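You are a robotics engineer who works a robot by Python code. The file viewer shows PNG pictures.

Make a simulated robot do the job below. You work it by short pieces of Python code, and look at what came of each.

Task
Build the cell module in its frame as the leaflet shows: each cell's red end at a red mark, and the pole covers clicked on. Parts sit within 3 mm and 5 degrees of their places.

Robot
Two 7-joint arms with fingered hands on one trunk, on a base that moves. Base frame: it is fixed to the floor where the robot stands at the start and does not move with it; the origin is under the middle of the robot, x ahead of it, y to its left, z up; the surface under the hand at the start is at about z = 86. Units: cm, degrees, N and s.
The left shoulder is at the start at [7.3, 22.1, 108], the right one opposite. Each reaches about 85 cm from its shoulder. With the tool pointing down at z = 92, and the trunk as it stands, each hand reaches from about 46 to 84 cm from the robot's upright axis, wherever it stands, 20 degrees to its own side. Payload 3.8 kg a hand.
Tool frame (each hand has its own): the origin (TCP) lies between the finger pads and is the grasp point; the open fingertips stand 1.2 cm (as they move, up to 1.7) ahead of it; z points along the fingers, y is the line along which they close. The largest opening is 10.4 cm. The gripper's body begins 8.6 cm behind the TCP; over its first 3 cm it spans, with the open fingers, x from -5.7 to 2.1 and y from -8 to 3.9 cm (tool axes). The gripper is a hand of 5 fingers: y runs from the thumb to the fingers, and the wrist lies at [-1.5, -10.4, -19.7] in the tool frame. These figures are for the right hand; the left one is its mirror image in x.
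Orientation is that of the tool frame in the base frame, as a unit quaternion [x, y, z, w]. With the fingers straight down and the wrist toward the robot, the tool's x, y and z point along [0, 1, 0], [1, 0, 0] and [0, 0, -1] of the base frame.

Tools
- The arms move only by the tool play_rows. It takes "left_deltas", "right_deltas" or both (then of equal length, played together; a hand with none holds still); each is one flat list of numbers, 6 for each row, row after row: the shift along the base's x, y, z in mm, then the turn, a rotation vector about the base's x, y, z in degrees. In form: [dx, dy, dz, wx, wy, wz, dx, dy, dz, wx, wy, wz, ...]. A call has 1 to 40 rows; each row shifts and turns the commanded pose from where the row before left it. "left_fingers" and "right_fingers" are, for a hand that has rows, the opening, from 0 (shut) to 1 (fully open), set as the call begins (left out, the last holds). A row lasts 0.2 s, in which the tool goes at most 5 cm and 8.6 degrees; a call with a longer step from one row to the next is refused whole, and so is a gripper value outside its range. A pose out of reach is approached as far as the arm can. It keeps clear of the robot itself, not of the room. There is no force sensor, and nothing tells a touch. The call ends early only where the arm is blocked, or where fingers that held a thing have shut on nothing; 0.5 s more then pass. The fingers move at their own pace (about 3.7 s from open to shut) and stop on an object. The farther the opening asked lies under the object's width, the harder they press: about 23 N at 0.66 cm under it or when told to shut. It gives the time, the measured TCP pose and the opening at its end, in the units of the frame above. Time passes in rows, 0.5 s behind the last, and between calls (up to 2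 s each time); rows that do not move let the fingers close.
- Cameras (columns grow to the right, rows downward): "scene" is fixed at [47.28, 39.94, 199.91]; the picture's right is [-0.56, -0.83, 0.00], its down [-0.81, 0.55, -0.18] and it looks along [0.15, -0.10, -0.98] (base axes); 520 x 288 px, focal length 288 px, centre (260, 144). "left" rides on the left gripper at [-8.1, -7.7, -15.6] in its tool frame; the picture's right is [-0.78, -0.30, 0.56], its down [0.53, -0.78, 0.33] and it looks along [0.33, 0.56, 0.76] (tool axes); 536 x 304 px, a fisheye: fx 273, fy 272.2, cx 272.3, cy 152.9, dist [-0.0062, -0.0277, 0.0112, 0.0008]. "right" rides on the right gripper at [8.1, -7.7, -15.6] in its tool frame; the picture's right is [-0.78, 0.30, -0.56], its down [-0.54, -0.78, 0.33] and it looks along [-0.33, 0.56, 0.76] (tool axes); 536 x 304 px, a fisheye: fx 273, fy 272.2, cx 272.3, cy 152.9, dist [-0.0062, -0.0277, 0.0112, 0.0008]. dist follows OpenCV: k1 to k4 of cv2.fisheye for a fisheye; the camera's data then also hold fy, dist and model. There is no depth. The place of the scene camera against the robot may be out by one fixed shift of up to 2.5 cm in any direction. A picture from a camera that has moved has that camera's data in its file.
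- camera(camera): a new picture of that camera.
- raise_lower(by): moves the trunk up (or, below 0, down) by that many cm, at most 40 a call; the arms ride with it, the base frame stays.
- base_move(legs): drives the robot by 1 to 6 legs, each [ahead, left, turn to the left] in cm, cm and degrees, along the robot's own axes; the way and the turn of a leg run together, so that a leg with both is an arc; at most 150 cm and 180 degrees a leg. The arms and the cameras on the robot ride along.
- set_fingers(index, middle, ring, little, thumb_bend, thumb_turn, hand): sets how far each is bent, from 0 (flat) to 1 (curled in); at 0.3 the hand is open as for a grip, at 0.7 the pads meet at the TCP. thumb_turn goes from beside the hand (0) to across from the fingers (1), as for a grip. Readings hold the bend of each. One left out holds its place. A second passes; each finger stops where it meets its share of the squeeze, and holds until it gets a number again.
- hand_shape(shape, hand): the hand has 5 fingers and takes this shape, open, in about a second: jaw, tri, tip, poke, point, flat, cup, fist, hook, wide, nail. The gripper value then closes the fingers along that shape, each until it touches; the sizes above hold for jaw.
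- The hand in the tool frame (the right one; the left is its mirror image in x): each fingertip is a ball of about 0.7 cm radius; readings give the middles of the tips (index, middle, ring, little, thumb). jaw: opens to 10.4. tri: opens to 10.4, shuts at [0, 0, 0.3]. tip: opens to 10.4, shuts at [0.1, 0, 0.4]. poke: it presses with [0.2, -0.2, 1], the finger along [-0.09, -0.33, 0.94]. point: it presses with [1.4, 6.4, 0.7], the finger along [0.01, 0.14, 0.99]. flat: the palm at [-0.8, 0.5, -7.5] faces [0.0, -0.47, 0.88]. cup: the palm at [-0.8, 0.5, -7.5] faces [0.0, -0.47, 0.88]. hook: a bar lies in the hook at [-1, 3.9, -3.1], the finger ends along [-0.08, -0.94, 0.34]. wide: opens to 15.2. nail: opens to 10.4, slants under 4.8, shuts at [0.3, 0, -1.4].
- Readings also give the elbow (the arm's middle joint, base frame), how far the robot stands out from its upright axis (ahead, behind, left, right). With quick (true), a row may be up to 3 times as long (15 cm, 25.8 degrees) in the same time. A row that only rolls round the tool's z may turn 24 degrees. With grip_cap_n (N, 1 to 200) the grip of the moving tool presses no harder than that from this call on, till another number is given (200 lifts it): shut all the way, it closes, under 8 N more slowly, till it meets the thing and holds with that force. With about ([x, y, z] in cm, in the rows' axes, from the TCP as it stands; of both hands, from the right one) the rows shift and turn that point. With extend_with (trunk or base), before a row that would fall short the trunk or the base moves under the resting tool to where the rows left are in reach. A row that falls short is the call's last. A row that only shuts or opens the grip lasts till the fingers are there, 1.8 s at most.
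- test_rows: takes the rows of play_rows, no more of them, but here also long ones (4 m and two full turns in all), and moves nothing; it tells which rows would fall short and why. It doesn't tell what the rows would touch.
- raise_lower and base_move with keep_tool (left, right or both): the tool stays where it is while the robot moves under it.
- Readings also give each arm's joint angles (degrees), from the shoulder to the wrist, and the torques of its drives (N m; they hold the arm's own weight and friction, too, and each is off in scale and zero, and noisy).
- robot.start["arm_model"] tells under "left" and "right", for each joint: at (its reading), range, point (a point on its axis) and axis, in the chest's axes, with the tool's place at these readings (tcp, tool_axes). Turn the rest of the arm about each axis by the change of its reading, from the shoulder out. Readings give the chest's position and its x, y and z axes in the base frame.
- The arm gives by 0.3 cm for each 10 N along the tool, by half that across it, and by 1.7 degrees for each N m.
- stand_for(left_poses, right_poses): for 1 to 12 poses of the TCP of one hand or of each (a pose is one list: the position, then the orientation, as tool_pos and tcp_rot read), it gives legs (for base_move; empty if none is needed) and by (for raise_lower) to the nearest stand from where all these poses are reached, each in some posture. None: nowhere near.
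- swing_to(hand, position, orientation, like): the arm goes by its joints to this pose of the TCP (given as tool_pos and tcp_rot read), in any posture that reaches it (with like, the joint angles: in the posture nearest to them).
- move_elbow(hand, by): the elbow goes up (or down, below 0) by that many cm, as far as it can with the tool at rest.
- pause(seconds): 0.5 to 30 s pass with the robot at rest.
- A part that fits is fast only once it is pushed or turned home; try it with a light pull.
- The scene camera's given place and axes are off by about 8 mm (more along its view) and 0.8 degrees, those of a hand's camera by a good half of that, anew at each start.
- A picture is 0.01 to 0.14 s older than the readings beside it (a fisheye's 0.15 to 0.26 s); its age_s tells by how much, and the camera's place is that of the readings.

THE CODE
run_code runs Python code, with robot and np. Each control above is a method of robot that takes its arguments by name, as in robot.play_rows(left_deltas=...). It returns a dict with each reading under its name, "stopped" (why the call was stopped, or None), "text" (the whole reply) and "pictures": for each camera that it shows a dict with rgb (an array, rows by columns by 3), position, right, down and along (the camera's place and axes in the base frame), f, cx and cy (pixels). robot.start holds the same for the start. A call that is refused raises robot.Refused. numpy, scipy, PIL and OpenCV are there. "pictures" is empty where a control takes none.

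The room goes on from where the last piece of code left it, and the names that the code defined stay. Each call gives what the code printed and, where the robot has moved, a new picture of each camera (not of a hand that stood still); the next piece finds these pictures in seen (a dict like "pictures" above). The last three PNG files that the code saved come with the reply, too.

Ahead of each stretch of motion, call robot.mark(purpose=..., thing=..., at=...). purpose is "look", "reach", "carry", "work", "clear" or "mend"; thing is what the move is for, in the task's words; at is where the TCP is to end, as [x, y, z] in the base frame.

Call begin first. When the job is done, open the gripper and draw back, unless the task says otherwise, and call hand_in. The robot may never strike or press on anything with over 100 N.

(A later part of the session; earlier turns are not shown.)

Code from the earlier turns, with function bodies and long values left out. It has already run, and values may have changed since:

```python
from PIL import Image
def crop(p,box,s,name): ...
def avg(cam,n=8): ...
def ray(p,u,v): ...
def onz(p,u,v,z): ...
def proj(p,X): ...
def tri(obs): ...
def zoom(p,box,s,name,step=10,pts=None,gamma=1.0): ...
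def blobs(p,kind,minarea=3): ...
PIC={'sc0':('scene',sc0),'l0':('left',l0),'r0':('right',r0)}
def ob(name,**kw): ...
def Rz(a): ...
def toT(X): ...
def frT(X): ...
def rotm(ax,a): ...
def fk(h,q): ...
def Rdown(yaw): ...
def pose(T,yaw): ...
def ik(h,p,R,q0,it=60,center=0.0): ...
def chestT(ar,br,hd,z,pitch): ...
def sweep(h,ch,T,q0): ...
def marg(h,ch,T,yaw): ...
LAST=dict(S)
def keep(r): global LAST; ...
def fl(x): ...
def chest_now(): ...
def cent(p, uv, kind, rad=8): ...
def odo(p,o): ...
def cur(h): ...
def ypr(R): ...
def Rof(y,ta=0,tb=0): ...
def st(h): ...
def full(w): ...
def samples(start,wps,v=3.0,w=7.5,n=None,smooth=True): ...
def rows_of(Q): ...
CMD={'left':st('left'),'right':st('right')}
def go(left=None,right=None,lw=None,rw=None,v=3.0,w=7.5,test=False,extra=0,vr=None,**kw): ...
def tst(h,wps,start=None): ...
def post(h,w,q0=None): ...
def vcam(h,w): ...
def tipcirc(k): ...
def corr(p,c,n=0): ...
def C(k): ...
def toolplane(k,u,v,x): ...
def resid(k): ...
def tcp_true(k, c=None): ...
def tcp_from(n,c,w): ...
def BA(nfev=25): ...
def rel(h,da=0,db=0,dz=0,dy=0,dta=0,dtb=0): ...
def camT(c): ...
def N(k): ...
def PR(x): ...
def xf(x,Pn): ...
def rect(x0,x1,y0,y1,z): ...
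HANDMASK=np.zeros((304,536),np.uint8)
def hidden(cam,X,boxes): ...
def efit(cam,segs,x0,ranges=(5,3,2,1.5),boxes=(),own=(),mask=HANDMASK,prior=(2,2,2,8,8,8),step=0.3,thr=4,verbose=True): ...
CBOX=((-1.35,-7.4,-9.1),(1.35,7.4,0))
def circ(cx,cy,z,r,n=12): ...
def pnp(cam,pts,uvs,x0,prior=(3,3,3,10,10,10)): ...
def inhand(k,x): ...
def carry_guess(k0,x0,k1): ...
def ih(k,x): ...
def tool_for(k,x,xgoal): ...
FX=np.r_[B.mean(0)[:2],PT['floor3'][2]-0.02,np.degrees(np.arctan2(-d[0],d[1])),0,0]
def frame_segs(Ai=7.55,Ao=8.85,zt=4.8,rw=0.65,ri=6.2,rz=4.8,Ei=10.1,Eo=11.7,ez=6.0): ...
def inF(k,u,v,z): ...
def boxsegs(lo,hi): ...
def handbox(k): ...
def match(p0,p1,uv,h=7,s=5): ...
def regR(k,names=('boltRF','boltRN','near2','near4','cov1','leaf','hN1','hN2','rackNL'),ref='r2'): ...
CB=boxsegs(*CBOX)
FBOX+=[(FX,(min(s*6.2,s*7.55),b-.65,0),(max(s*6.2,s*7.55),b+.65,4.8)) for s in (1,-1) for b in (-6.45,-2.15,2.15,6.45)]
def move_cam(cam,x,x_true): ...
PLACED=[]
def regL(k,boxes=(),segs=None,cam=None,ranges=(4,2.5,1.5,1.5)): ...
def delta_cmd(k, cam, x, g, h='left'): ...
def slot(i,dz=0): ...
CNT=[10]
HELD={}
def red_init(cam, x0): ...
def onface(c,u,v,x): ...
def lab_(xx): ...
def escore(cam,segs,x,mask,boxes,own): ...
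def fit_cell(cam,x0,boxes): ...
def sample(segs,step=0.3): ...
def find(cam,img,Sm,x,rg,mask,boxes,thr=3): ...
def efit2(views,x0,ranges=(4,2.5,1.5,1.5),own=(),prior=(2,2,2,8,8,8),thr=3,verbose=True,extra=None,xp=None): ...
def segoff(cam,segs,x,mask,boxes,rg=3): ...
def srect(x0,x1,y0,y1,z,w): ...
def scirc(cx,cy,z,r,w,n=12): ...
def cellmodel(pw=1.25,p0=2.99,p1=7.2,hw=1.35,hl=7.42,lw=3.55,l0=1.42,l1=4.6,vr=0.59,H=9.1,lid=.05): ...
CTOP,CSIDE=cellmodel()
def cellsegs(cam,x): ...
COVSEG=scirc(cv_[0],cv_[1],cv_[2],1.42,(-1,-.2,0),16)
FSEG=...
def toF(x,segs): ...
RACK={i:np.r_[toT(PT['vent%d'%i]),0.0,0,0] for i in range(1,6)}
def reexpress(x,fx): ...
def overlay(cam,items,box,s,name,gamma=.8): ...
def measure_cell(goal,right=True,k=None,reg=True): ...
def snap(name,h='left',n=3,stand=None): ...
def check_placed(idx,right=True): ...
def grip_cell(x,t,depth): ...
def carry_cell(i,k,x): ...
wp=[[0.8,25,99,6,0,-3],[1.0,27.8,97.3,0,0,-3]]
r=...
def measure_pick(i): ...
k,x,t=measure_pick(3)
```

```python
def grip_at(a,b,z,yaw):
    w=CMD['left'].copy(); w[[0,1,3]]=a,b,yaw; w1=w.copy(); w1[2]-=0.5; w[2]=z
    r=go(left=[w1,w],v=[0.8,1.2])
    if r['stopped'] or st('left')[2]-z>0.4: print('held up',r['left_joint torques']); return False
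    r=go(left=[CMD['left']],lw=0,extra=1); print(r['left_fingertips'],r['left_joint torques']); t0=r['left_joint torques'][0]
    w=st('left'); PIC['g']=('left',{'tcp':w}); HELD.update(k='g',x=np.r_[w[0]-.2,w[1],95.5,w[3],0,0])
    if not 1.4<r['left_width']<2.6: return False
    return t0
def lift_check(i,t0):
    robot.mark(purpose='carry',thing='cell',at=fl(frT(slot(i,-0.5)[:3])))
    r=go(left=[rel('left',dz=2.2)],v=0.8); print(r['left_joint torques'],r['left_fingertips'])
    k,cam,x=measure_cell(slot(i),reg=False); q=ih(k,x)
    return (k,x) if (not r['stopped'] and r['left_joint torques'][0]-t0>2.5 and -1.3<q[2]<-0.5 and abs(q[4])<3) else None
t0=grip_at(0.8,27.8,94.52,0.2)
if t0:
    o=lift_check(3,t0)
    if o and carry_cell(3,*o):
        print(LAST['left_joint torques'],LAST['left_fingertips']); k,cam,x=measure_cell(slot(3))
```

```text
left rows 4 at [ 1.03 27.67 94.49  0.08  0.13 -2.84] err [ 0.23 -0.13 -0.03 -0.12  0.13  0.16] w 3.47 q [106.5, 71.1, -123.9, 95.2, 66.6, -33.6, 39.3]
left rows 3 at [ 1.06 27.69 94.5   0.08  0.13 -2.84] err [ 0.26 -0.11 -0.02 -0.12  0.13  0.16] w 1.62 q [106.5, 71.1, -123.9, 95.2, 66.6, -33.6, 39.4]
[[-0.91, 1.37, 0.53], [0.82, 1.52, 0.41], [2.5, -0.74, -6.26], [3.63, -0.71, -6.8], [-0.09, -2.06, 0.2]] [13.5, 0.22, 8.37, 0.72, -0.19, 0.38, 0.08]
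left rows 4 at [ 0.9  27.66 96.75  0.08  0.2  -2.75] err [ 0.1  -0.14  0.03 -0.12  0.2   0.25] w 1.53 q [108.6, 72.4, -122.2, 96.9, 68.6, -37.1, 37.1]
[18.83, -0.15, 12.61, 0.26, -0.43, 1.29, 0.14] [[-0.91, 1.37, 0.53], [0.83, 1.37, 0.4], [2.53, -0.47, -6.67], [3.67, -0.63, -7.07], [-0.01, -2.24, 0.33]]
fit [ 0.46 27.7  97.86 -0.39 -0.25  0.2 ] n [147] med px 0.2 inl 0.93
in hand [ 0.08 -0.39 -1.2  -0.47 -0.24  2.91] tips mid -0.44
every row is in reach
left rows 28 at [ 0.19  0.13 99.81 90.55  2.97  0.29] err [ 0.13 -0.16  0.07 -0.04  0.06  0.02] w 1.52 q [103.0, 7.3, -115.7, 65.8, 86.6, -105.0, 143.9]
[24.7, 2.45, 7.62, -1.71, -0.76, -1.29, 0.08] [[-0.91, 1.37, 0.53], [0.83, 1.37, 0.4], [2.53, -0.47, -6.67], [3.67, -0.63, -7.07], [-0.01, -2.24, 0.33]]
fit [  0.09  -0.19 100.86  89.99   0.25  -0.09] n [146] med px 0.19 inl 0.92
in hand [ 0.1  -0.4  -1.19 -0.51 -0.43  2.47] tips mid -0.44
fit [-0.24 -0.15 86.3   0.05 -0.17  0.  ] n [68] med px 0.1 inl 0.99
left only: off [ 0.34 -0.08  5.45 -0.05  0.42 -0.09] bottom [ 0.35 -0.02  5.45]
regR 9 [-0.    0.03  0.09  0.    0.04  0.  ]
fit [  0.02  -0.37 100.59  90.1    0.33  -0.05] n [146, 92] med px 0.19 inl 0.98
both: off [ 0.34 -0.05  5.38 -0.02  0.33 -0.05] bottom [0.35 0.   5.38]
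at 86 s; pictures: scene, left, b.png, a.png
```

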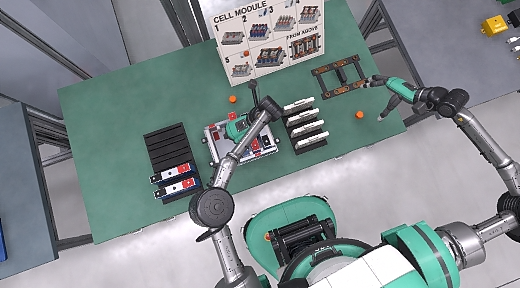

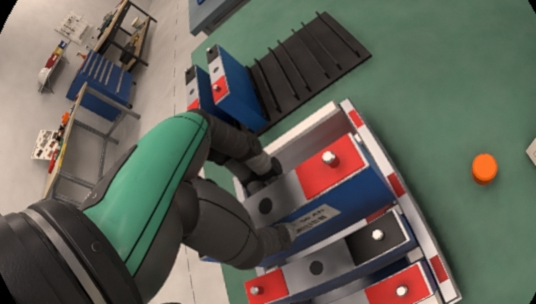

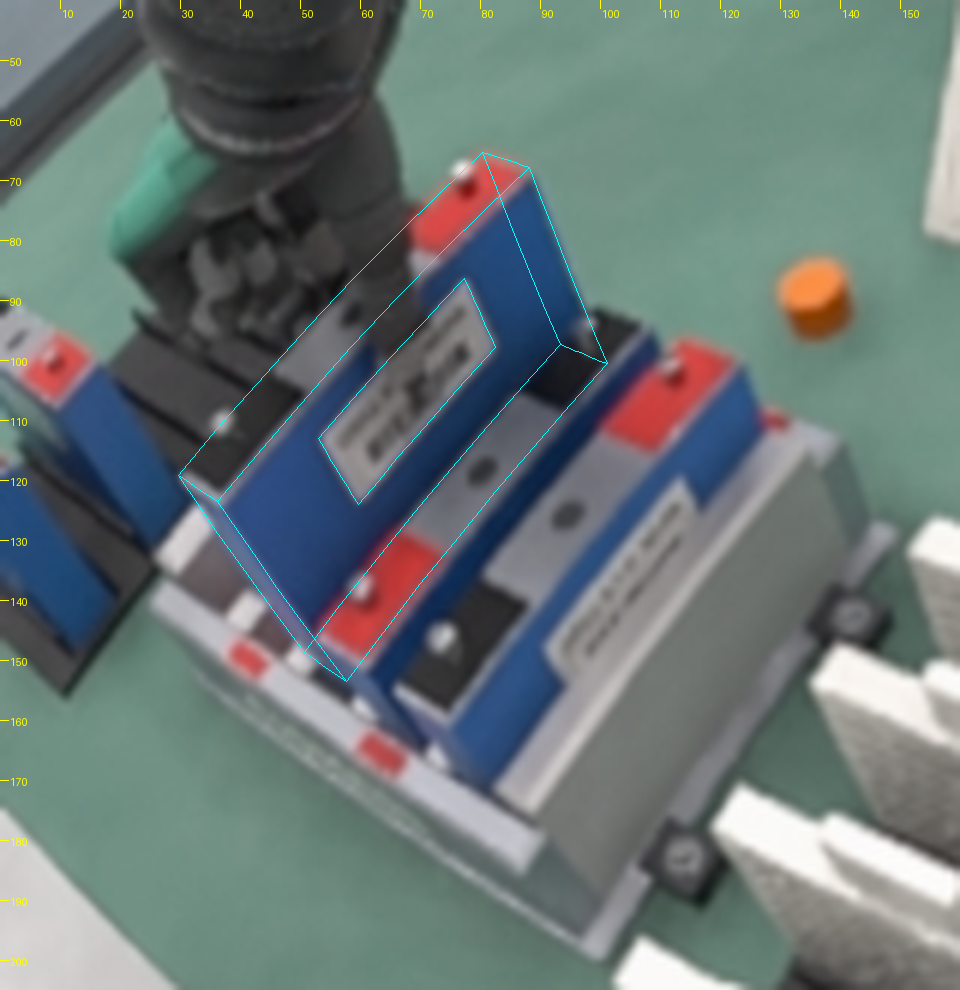

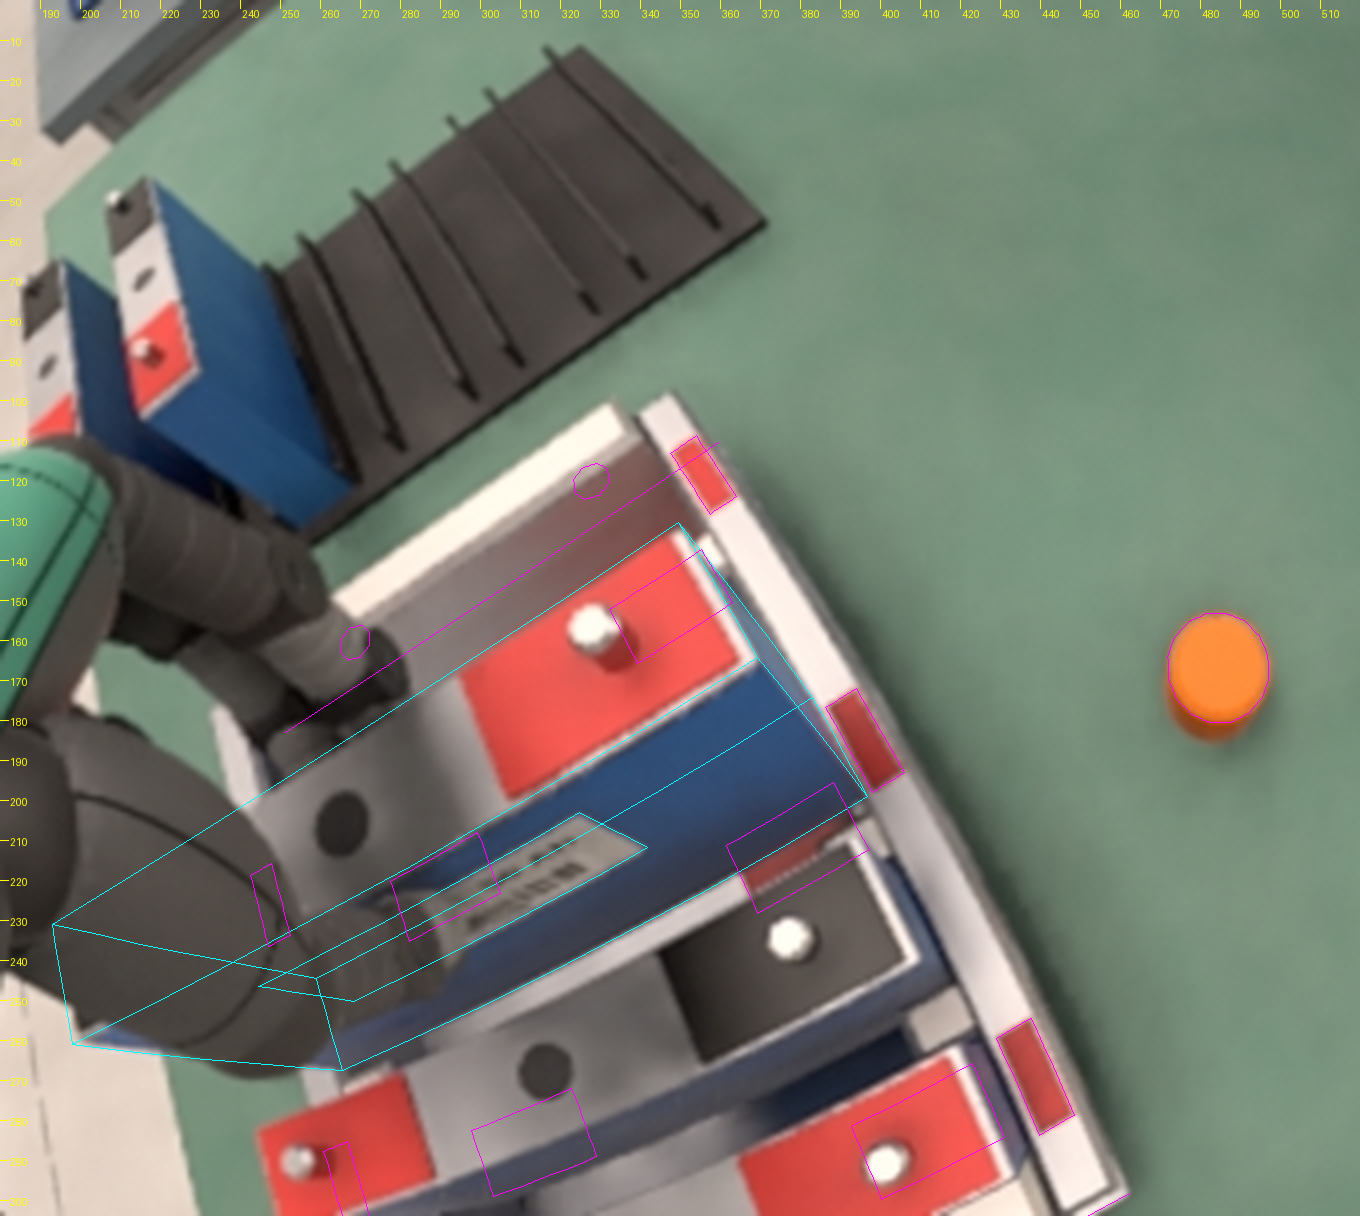

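```python
def foot(x,i): return np.r_[xf(x,[(0,0,-9.1)])[0]-xf(slot(i),[(0,0,-9.1)])[0],x[3]-slot(i)[3]]
def insert_cell(i,k,cam,x,stop_dz):
    rim=6.0 if i in(1,5) else 4.8
    for it in range(2):
        e=foot(x,i)
        if abs(e[0])<0.13 and abs(e[1])+abs(e[3])*0.13<0.16: break
        go(left=[delta_cmd(k,cam,x,slot(i,rim+0.35-0.1*it))],v=0.5,w=1.2,extra=1); k,cam,x=measure_cell(slot(i))
    e=foot(x,i)
    if abs(e[0])>0.2 or abs(e[1])+abs(e[3])*0.13>0.25: print('not aligned'); return k,cam,x
    t0=LAST['left_joint torques'][0]; xs=x.copy(); g2=delta_cmd(k,cam,xs,slot(i,3.9)); g3=delta_cmd(k,cam,xs,slot(i,stop_dz))
    r=go(left=[g2],v=0.55); print(t0,r['left_joint torques'])
    if r['left_joint torques'][0]>t0-2 and not r['stopped']:
        r=go(left=[g3],v=0.9,extra=1); print(r['left_joint torques'],r['left_bend'])
    return measure_cell(slot(i))
k,cam,x=insert_cell(3,k,cam,x,1.2)
```

```text
left rows 3 at [-0.27  0.34 99.45 90.55  2.87  0.16] err [ 0.01  0.01 -0.06 -0.05  0.28 -0.17] w 1.52 q [103.0, 7.8, -115.7, 67.0, 86.6, -104.9, 144.6]
fit [ -0.3   -0.12 100.66  90.06   0.11   0.47] n [145] med px 0.18 inl 0.88
in hand [ 0.09 -0.39 -1.21 -0.55  0.23  2.62] tips mid -0.44
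fit [-0.4  -0.25 86.25  0.11 -0.18 -0.02] n [75] med px 0.11 inl 1.0
left only: off [ 0.11  0.09  5.32 -0.04  0.29  0.49] bottom [0.03 0.13 5.32]
regR 9 [-0.01  0.03  0.08 -0.01  0.06  0.01]
fit [ -0.21  -0.2  100.44  90.15   0.2    0.49] n [145, 91] med px 0.21 inl 0.94
both: off [0.11 0.12 5.23 0.03 0.2  0.49] bottom [0.03 0.15 5.23]
left rows 4 at [-0.36  0.15 98.15 90.44  2.17  0.18] err [ 0.03 -0.06 -0.02 -0.14 -0.21  0.34] w 1.52 q [102.3, 7.7, -116.8, 67.4, 87.0, -103.1, 145.6]
24.13 [24.1, 2.13, 7.67, -1.41, -0.76, -1.34, 0.11]
left rows 5 at [-0.38  0.09 95.49 90.44  2.17  0.18] err [ 0.   -0.11  0.02 -0.14 -0.21  0.34] w 1.52 q [99.2, 6.8, -117.5, 65.8, 85.4, -101.3, 146.4]
[24.25, 1.65, 7.39, -1.32, -0.67, -1.42, 0.13] [0.64, 0.64, 1.0, 1.0, 0.59, 1.0]
fit [-0.45 -0.39 96.62 90.7  -0.28 -0.45] n [97] med px 0.26 inl 0.87
in hand [ 0.11 -0.38 -1.09  0.14 -0.53  2.49] tips mid -0.44
fit [-0.31 -0.44 85.97  0.01 -0.29 -0.01] n [81] med px 0.1 inl 0.99
left only: off [-0.14 -0.    1.54  0.69  0.01 -0.44] bottom [-0.07  0.    1.54]
regR 9 [-0.01  0.03  0.11  0.    0.06  0.  ]
fit [-0.45 -0.33 96.77 90.83  0.04 -0.39] n [97, 22] med px 0.3 inl 0.82
both: off [-0.13 -0.01  1.56  0.71  0.04 -0.39] bottom [-0.07 -0.01  1.56]
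at 89 s; pictures: scene, left, b.png, a.png
```

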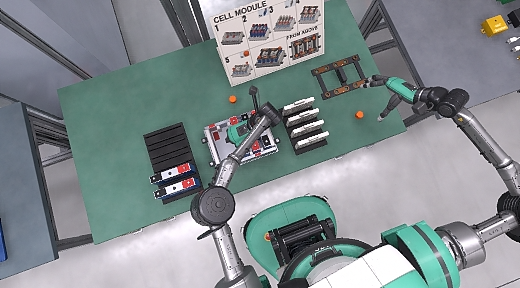

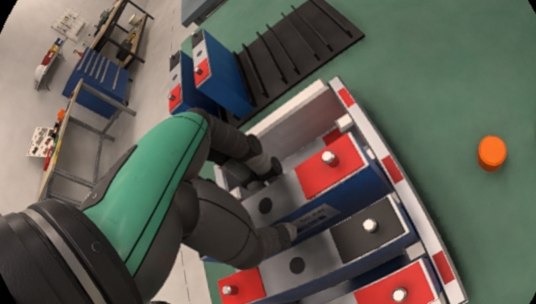

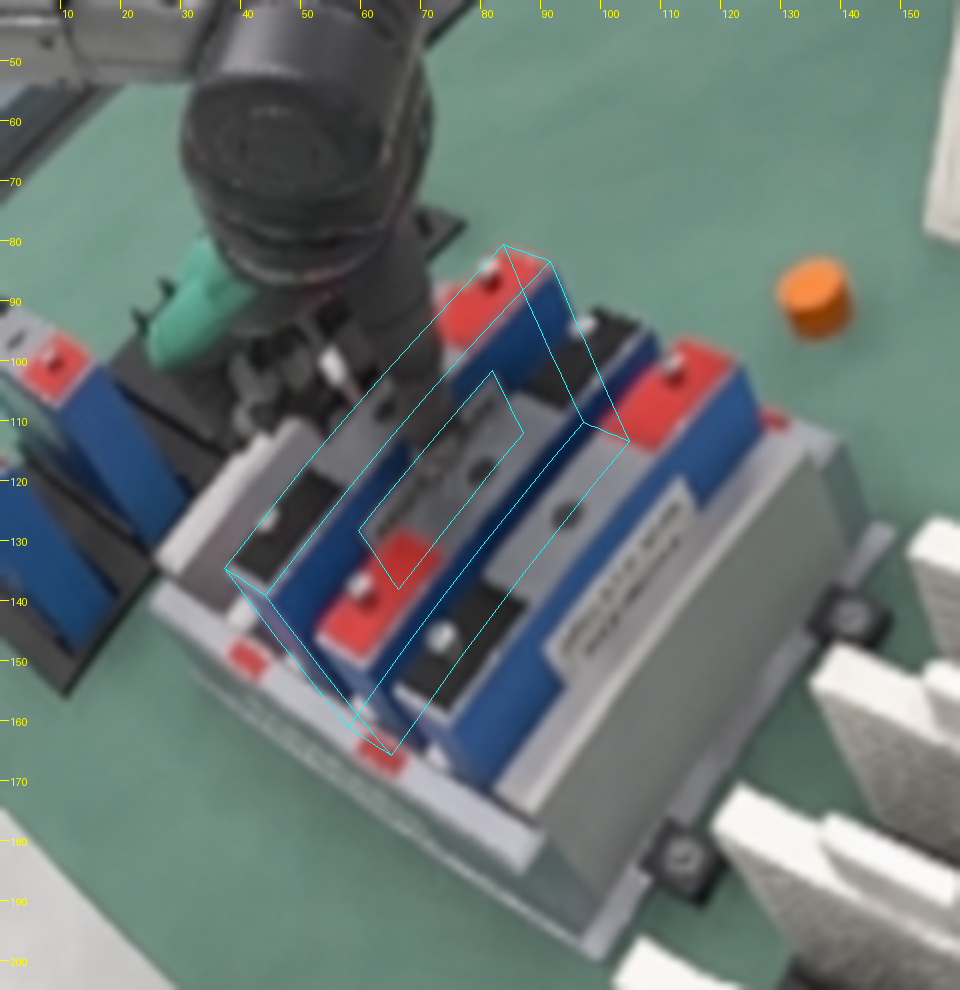

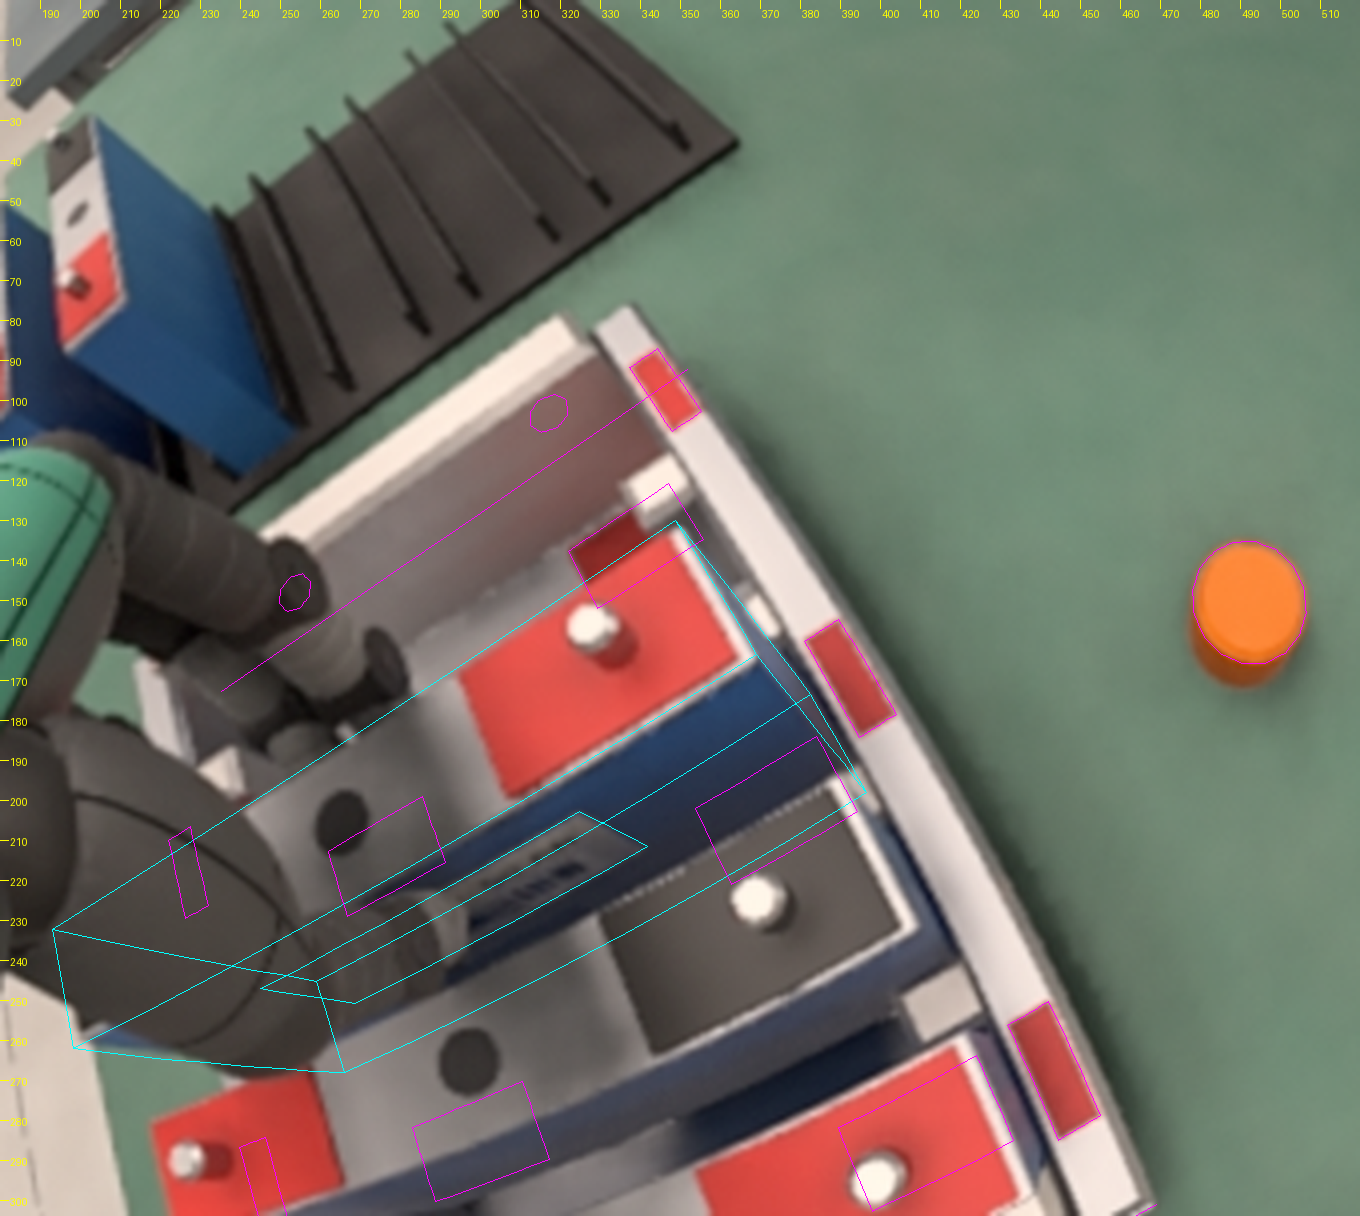

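```python
r=go(left=[rel('left',0.05,0,-0.55)],v=0.4); print(r['left_joint torques'])
robot.mark(purpose='clear',thing='cell',at=fl(frT(rel('left',dz=4)[:3])))
r=keep(robot.set_fingers(hand='left',thumb_bend=0.58,index=0.56,middle=0.56)); print(r['left_fingertips'],r['left_joint torques'],st('left'))
o=check_placed([5,4,3])
if abs(o[3][2]-slot(3)[2])<0.35:
    PLACED.append((slot(3),)+CBOX)
    r=go(left=[rel('left',dz=1.8)],v=1.0)
    robot.mark(purpose='reach',thing='cell',at=fl(frT([-4.85,27.73,94.7])))
    wp=[rel('left',dz=2.4),[-4.85,25,99,6,0,-6],[-4.85,27.8,97.3,0,0,-6]]
    t=go(left=wp,v=[2,3.2,1.5],test=True).split('\n')[0]; print(t)
    if t.startswith('every'):
        r=go(left=wp,v=[2,3.2,1.5],lw=3.6,extra=2); k,x,t=measure_pick(2)
        print(go(left=[rel('left',dz=-2.5),rel('left',dz=8.7),[0,7,105.6,-90,-5,0],[0,4,105.6,-90,-5,0],[0,4,95,-90,-5,0]],v=3,w=7,test=True).split('\n')[0])
```

```text
left rows 3 at [-0.26  0.2  94.91 90.55  2.17  0.18] err [ 0.08 -0.01 -0.01 -0.03 -0.21  0.34] w 1.54 q [98.6, 6.7, -117.6, 65.3, 85.1, -100.9, 146.3]
[22.9, 1.66, 7.32, -0.92, -0.57, -0.99, 0.14]
[[-1.02, 2.37, 0.48], [0.76, 2.52, 0.38], [2.53, -0.47, -6.67], [3.67, -0.63, -7.07], [0.07, -2.07, 0.05]] [18.49, 1.7, 5.06, -1.54, -0.45, -0.42, 0.14] [-0.32  0.01 95.2  90.67  1.96  0.04]
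fit [-0.38 -0.67 86.29 -0.17 -0.17  0.04] n [92] med px 0.1 inl 0.99
regR 9 [-0.07  0.05  0.03 -0.03  0.01  0.  ]
5 off [-0.01 -0.09  0.05  0.25  1.58 -0.98]
4 off [ 0.01 -0.17  0.14 -0.07  2.   -0.07]
3 off [-0.09  0.18  0.06  0.44 -1.26 -0.21]
left rows 3 at [-0.27  0.28 96.76 90.44  2.17  0.18] err [ 0.07  0.07  0.04 -0.14 -0.21  0.34] w 3.39 q [100.2, 7.6, -116.5, 66.4, 85.4, -102.4, 145.8]
every row is in reach
left rows 18 at [-4.83 27.7  97.54  0.05  0.24 -6.1 ] err [ 0.02 -0.1   0.24  0.05  0.24 -0.1 ] w 3.7 q [111.2, 86.4, -123.0, 112.0, 57.4, -39.2, 41.4]
fit [-0.33 -0.13 86.28  0.23 -0.07  0.14] n [95] med px 0.13 inl 0.89
fit [-4.9  27.63 95.27  0.4  -0.    0.01] n [91] med px 0.12 inl 0.81
tcp true [-4.72 27.52 97.25 -0.1   0.29 -6.24] cell - tcp [-0.17  0.11 -1.98]
every row is in reach
at 97 s; pictures: scene, left, b.png, a.png
```

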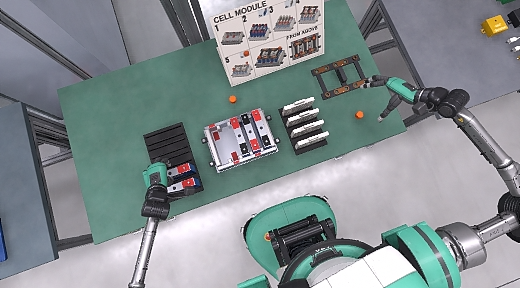

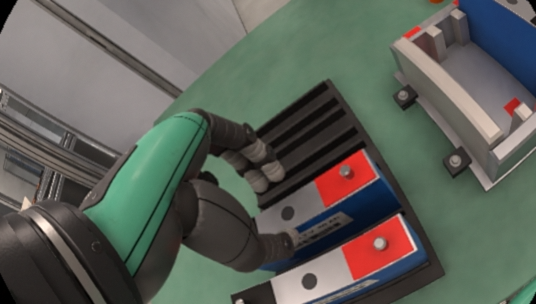

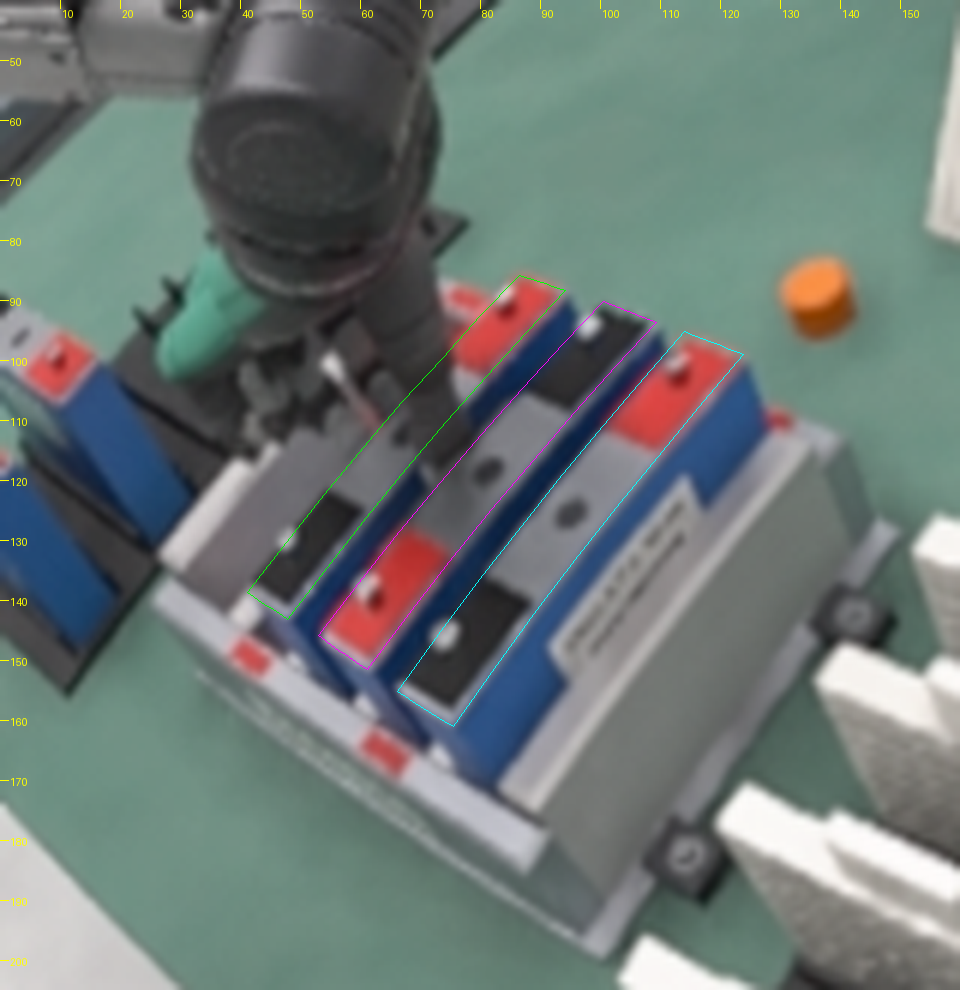

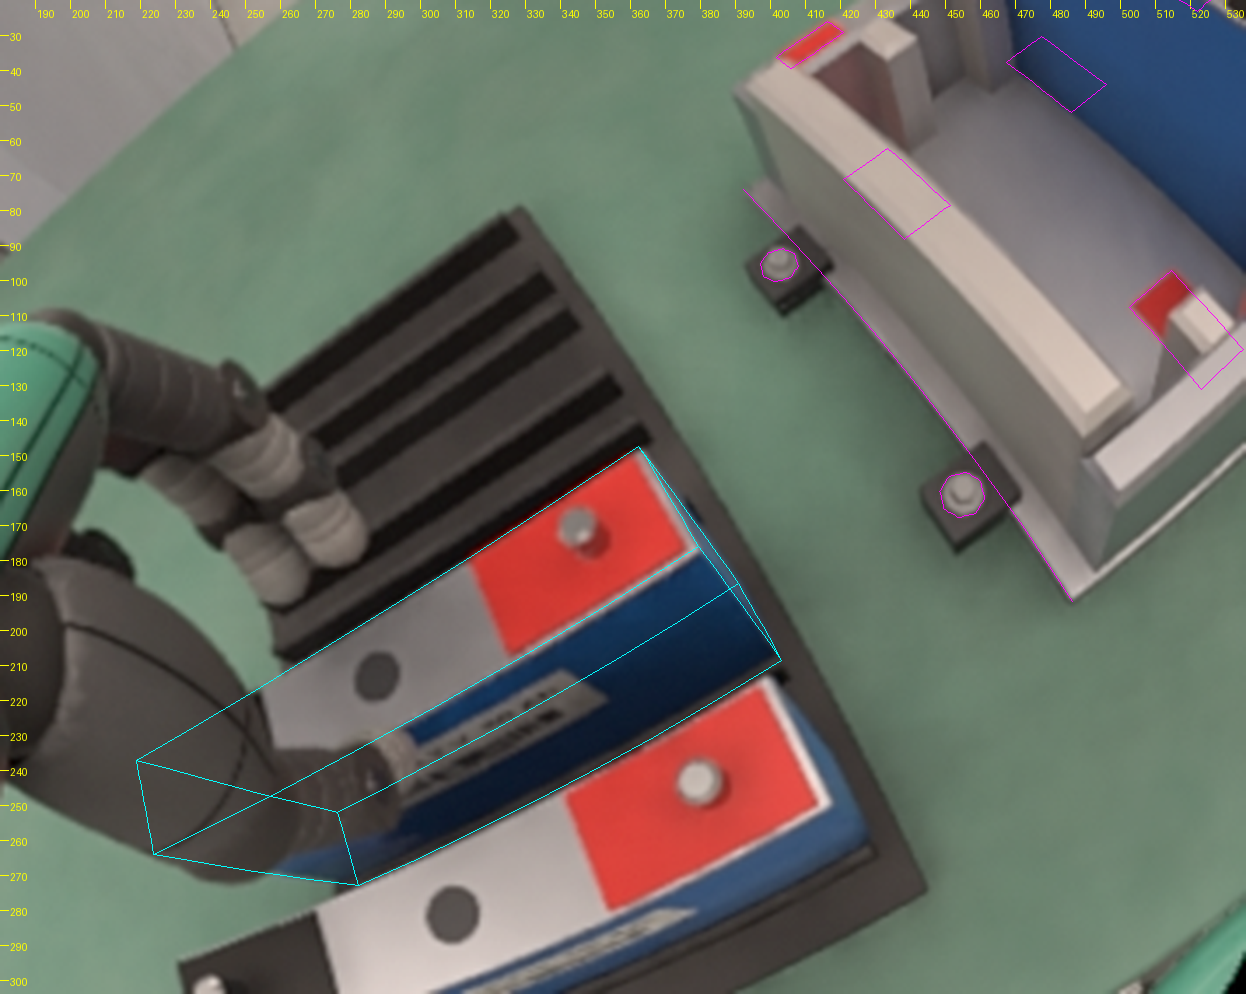

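```python
t0=grip_at(-4.85,27.9,94.6,0.2)
if t0:
    o=lift_check(2,t0)
    if o and carry_cell(2,*o):
        print(LAST['left_joint torques'],LAST['left_fingertips']); k,cam,x=measure_cell(slot(2))
        if not LAST['stopped'] and np.abs(foot(x,2)[:2]).max()<0.8: k,cam,x=insert_cell(2,k,cam,x,1.15)
```

```text
left rows 4 at [-4.75 27.72 94.7   0.05  0.24 -6.1 ] err [ 0.1  -0.18  0.1  -0.15  0.24 -0.1 ] w 3.67 q [107.7, 84.7, -124.1, 110.1, 53.3, -35.1, 45.4]
left rows 3 at [-4.77 27.7  94.69 -0.11  0.21 -5.94] err [ 0.08 -0.2   0.09 -0.31  0.21  0.06] w 1.93 q [107.7, 84.7, -124.2, 110.1, 53.4, -35.2, 45.3]
[[-0.72, 1.47, 0.38], [0.84, 1.51, 0.41], [2.56, -0.72, -6.22], [3.6, -0.72, -6.83], [-0.05, -2.16, 0.35]] [10.66, -0.43, 8.62, 0.76, -0.23, 0.33, 0.06]
left rows 4 at [-4.73 27.79 96.77  0.05  0.24 -6.1 ] err [ 0.12 -0.11 -0.03 -0.15  0.24 -0.1 ] w 1.81 q [109.3, 86.2, -122.0, 111.4, 56.9, -38.3, 41.7]
[14.56, -1.02, 12.58, 1.45, -0.54, 1.39, 0.15] [[-0.89, 1.47, 0.31], [1.0, 1.36, 0.35], [2.48, -0.56, -6.53], [3.78, -0.51, -7.08], [0.04, -2.25, 0.34]]
fit [-5.1  27.97 97.7   1.36 -0.41 -1.08] n [155] med px 0.2 inl 0.86
in hand [ 0.   -0.32 -1.01  1.29 -0.52  4.94] tips mid -0.42
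every row is in reach
left rows 28 at [  0.02   3.72  99.98 -90.84  -4.79  -0.48] err [ 0.05 -0.    0.04  0.33  0.16 -0.06] w 1.77 q [93.7, 42.5, -100.8, 72.2, 134.4, -63.9, -75.4]
[23.77, 1.86, 11.62, 0.78, 1.27, 0.38, 0.14] [[-0.82, 1.49, 0.41], [0.84, 1.45, 0.39], [2.48, -0.56, -6.53], [3.78, -0.51, -7.08], [-0.1, -2.21, 0.29]]
fit [  0.13   3.95 100.67 -89.43  -0.24  -1.14] n [136] med px 0.13 inl 0.93
in hand [-0.   -0.31 -0.82  1.53  0.52  4.65] tips mid -0.37
fit [-0.19 -0.29 86.39  0.05  0.06  0.12] n [106] med px 0.1 inl 1.0
left only: off [ 0.29 -0.04  5.18  0.53 -0.29 -1.26] bottom [ 0.49 -0.09  5.18]
regR 8 [-0.03  0.01  0.09 -0.02  0.04 -0.01]
fit [ -0.04   3.96 100.41 -89.68  -0.4   -0.37] n [132, 98] med px 0.19 inl 0.91
both: off [ 0.28 -0.02  5.2   0.21 -0.4  -0.37] bottom [ 0.34 -0.08  5.2 ]
left rows 3 at [ -0.26   3.83  99.87 -91.43  -4.73   0.01] err [ 0.06  0.08 -0.01 -0.06 -0.18  0.05] w 1.77 q [93.7, 42.4, -100.8, 72.1, 134.5, -64.6, -75.5]
fit [ -0.13   3.93 100.69 -91.12  -0.24   2.66] n [139] med px 0.13 inl 0.93
in hand [-0.03 -0.3  -0.72  0.46 -2.68  4.37] tips mid -0.36
fit [-0.15 -0.27 86.44  0.05  0.1   0.13] n [96] med px 0.11 inl 0.99
left only: off [-0.01 -0.07  5.14 -1.18 -0.35  2.53] bottom [-0.41 -0.13  5.15]
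regR 8 [-0.02 -0.01  0.09 -0.04  0.02  0.01]
fit [ -0.33   3.9  100.33 -90.99  -0.31   2.37] n [137, 95] med px 0.2 inl 0.81
both: off [-0.   -0.08  5.13 -1.11 -0.31  2.37] bottom [-0.38 -0.13  5.13]
left rows 5 at [ -0.34   3.93  99.77 -90.39  -4.43  -2.42] err [-0.06  0.1  -0.03 -0.04 -0.23  0.07] w 1.79 q [94.0, 44.5, -101.0, 75.6, 132.7, -61.2, -74.5]
fit [  0.08   4.08 100.61 -86.69   0.04  -3.87] n [143] med px 0.17 inl 0.92
in hand [ 0.08 -0.32 -0.83  3.49  1.38  4.43] tips mid -0.36
fit [ 0.06 -0.26 86.34  0.1   0.09 -0.01] n [112] med px 0.1 inl 0.93
left only: off [ 0.03  0.06  5.16  3.22 -0.05 -3.85] bottom [0.64 0.05 5.18]
regR 9 [-0.03  0.01  0.11 -0.03  0.05  0.01]
fit [ -0.29   4.06 100.41 -86.72  -0.09  -3.77] n [159, 99] med px 0.11 inl 0.87
both: off [ 0.03  0.08  5.2   3.16 -0.09 -3.77] bottom [0.63 0.06 5.22]
not aligned
at 110 s; pictures: scene, left, b.png, a.png
```

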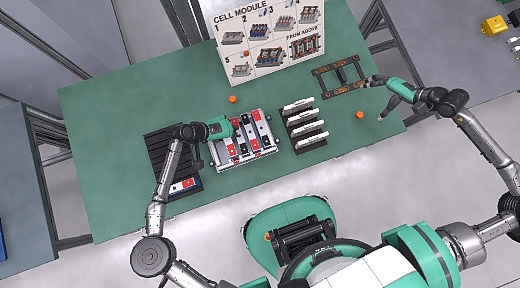

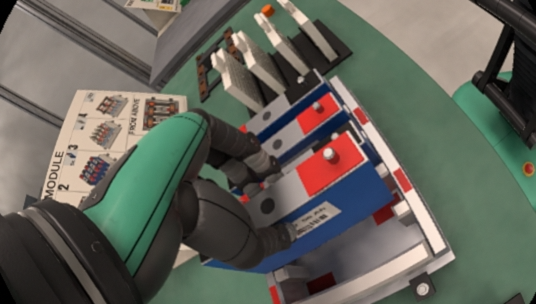

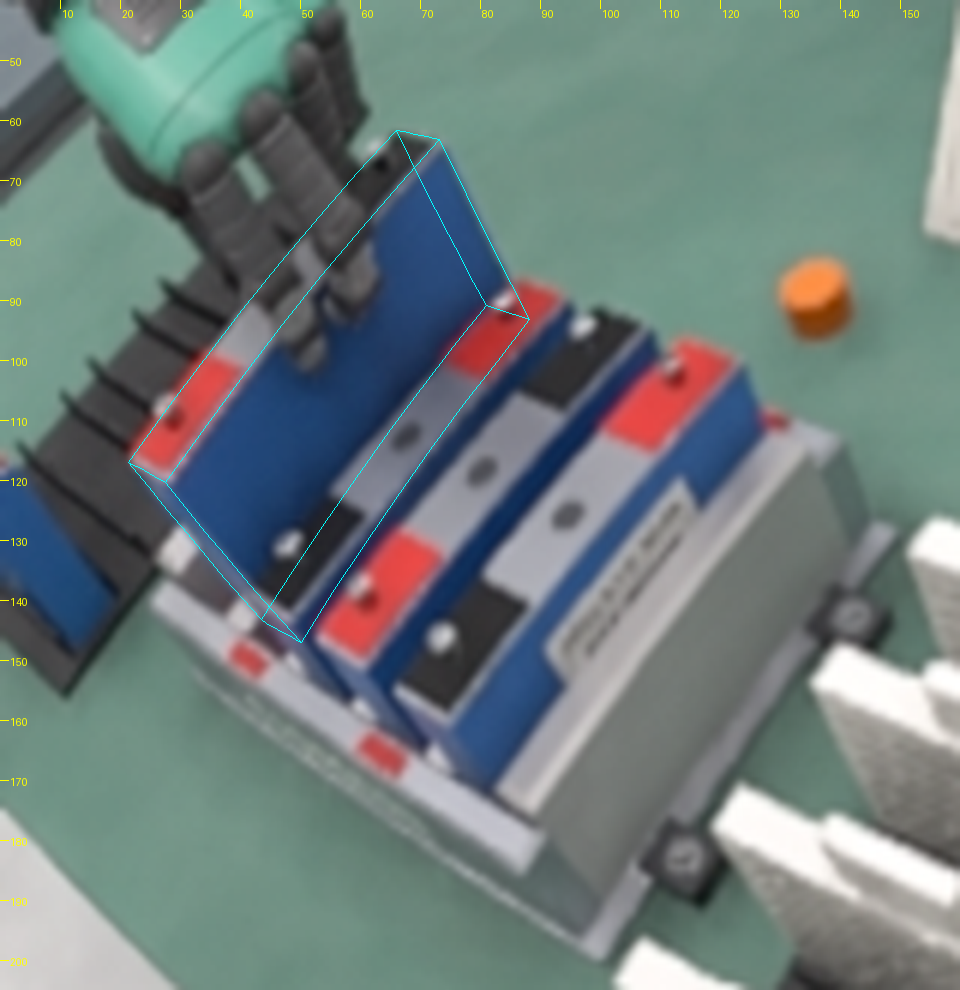

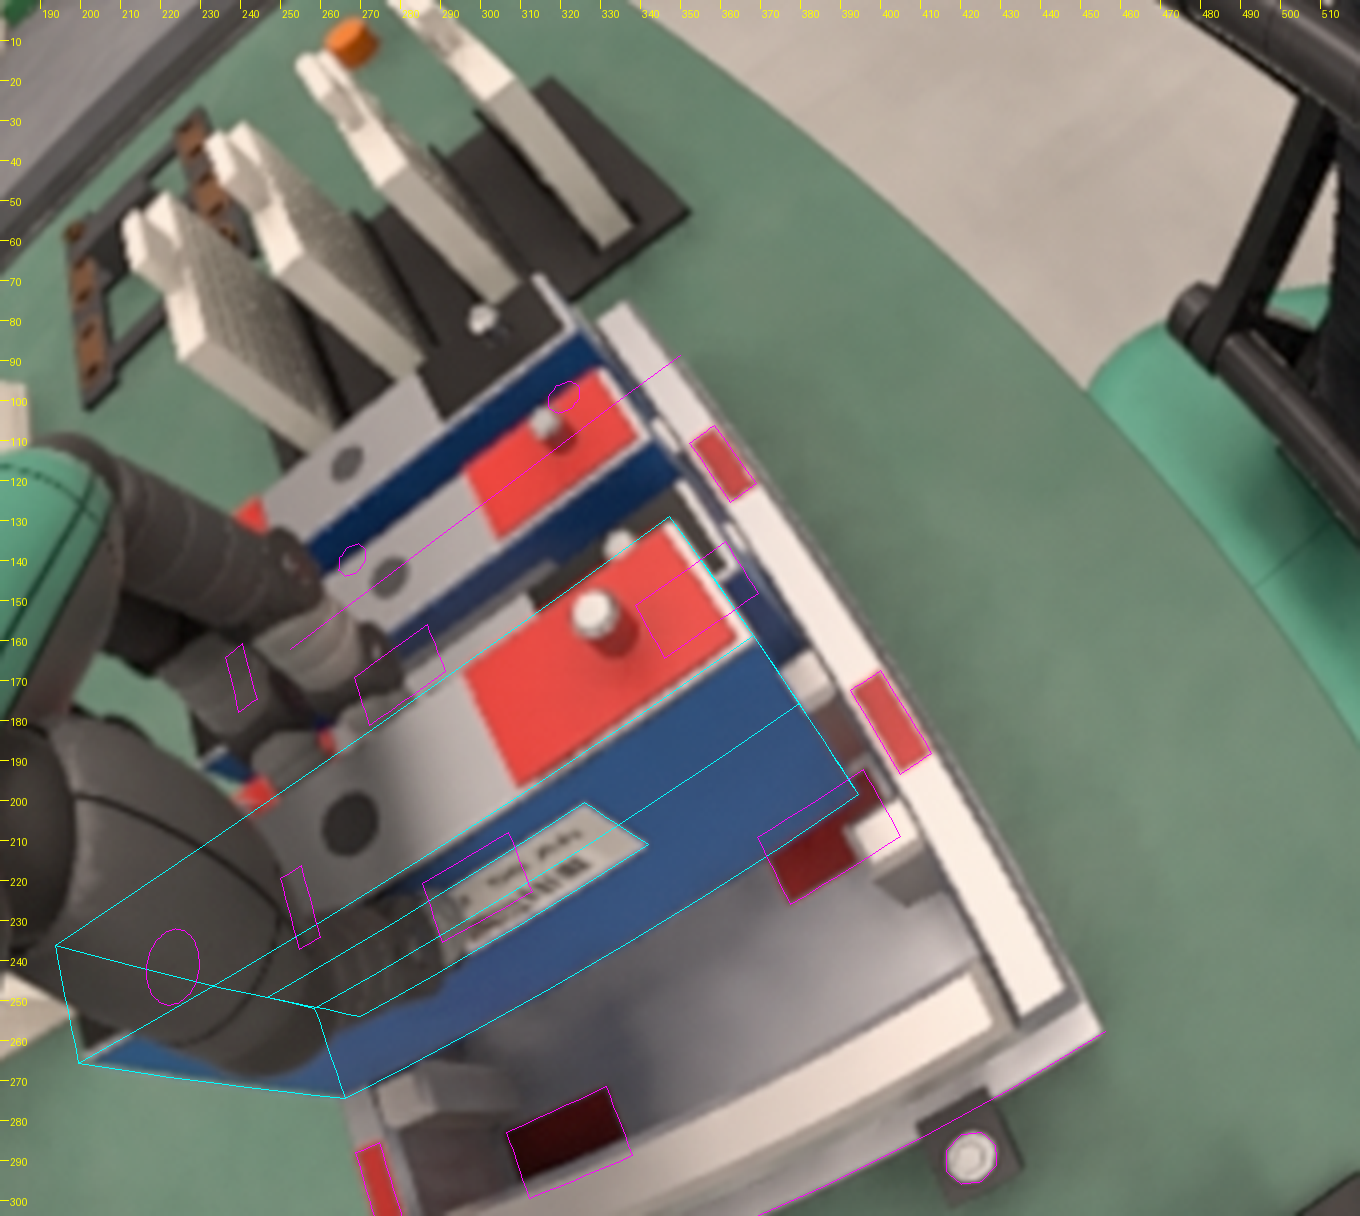

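```python
ks=['l%d'%i for i in range(CNT[0]-3,CNT[0]+1)]
ims=[]
for q in ks:
    n=N(q); x0=carry_guess(HELD['k'],HELD['x'],q)
    xx=efit2([(n,CTOP+CSIDE[-1],HANDMASK,FBOX+PLACED)],x0,own=[CBOX],ranges=(6,4,2.5,1.5,1.5),prior=(.3,.3,.3,3,3,3),verbose=False)
    print(q,ih(q,xx),PIC[q][1]['tips'][[0,1,4]].ravel())
    zoom(n,(190,120,420,285),3,'t.png'); ims.append(np.array(Image.open('t.png')))
Image.fromarray(np.vstack([np.hstack(ims[:2]),np.hstack(ims[2:])])).save('a.png')
ims=[]
for q in ks[1:]:
    zoom(PIC['r'+q[1:]][1],(10,50,100,160),5,'t.png'); ims.append(np.array(Image.open('t.png')))
Image.fromarray(np.hstack(ims)).save('b.png'); import os; os.remove('t.png')
print(LAST['left_joint torques'])
```

```text
l34 [ 0.01 -0.34 -1.04  1.12 -1.03  4.85] [-0.89  1.47  0.31  1.    1.36  0.35  0.04 -2.25  0.34]
l35 [-0.01 -0.32 -0.82  1.29 -0.22  4.57] [-0.82  1.49  0.41  0.84  1.45  0.39 -0.1  -2.21  0.29]
l36 [ 0.   -0.3  -0.77  1.15 -0.69  4.5 ] [-0.82  1.49  0.41  0.84  1.45  0.39  0.   -2.18  0.3 ]
l37 [ 0.08 -0.32 -0.84  3.43  1.22  4.39] [-0.82  1.49  0.41  1.26  1.44  0.34  0.   -2.18  0.3 ]
[22.74, 1.4, 11.88, 0.32, 1.17, 0.47, 0.14]
at 110 s; pictures: a.png, b.png
```

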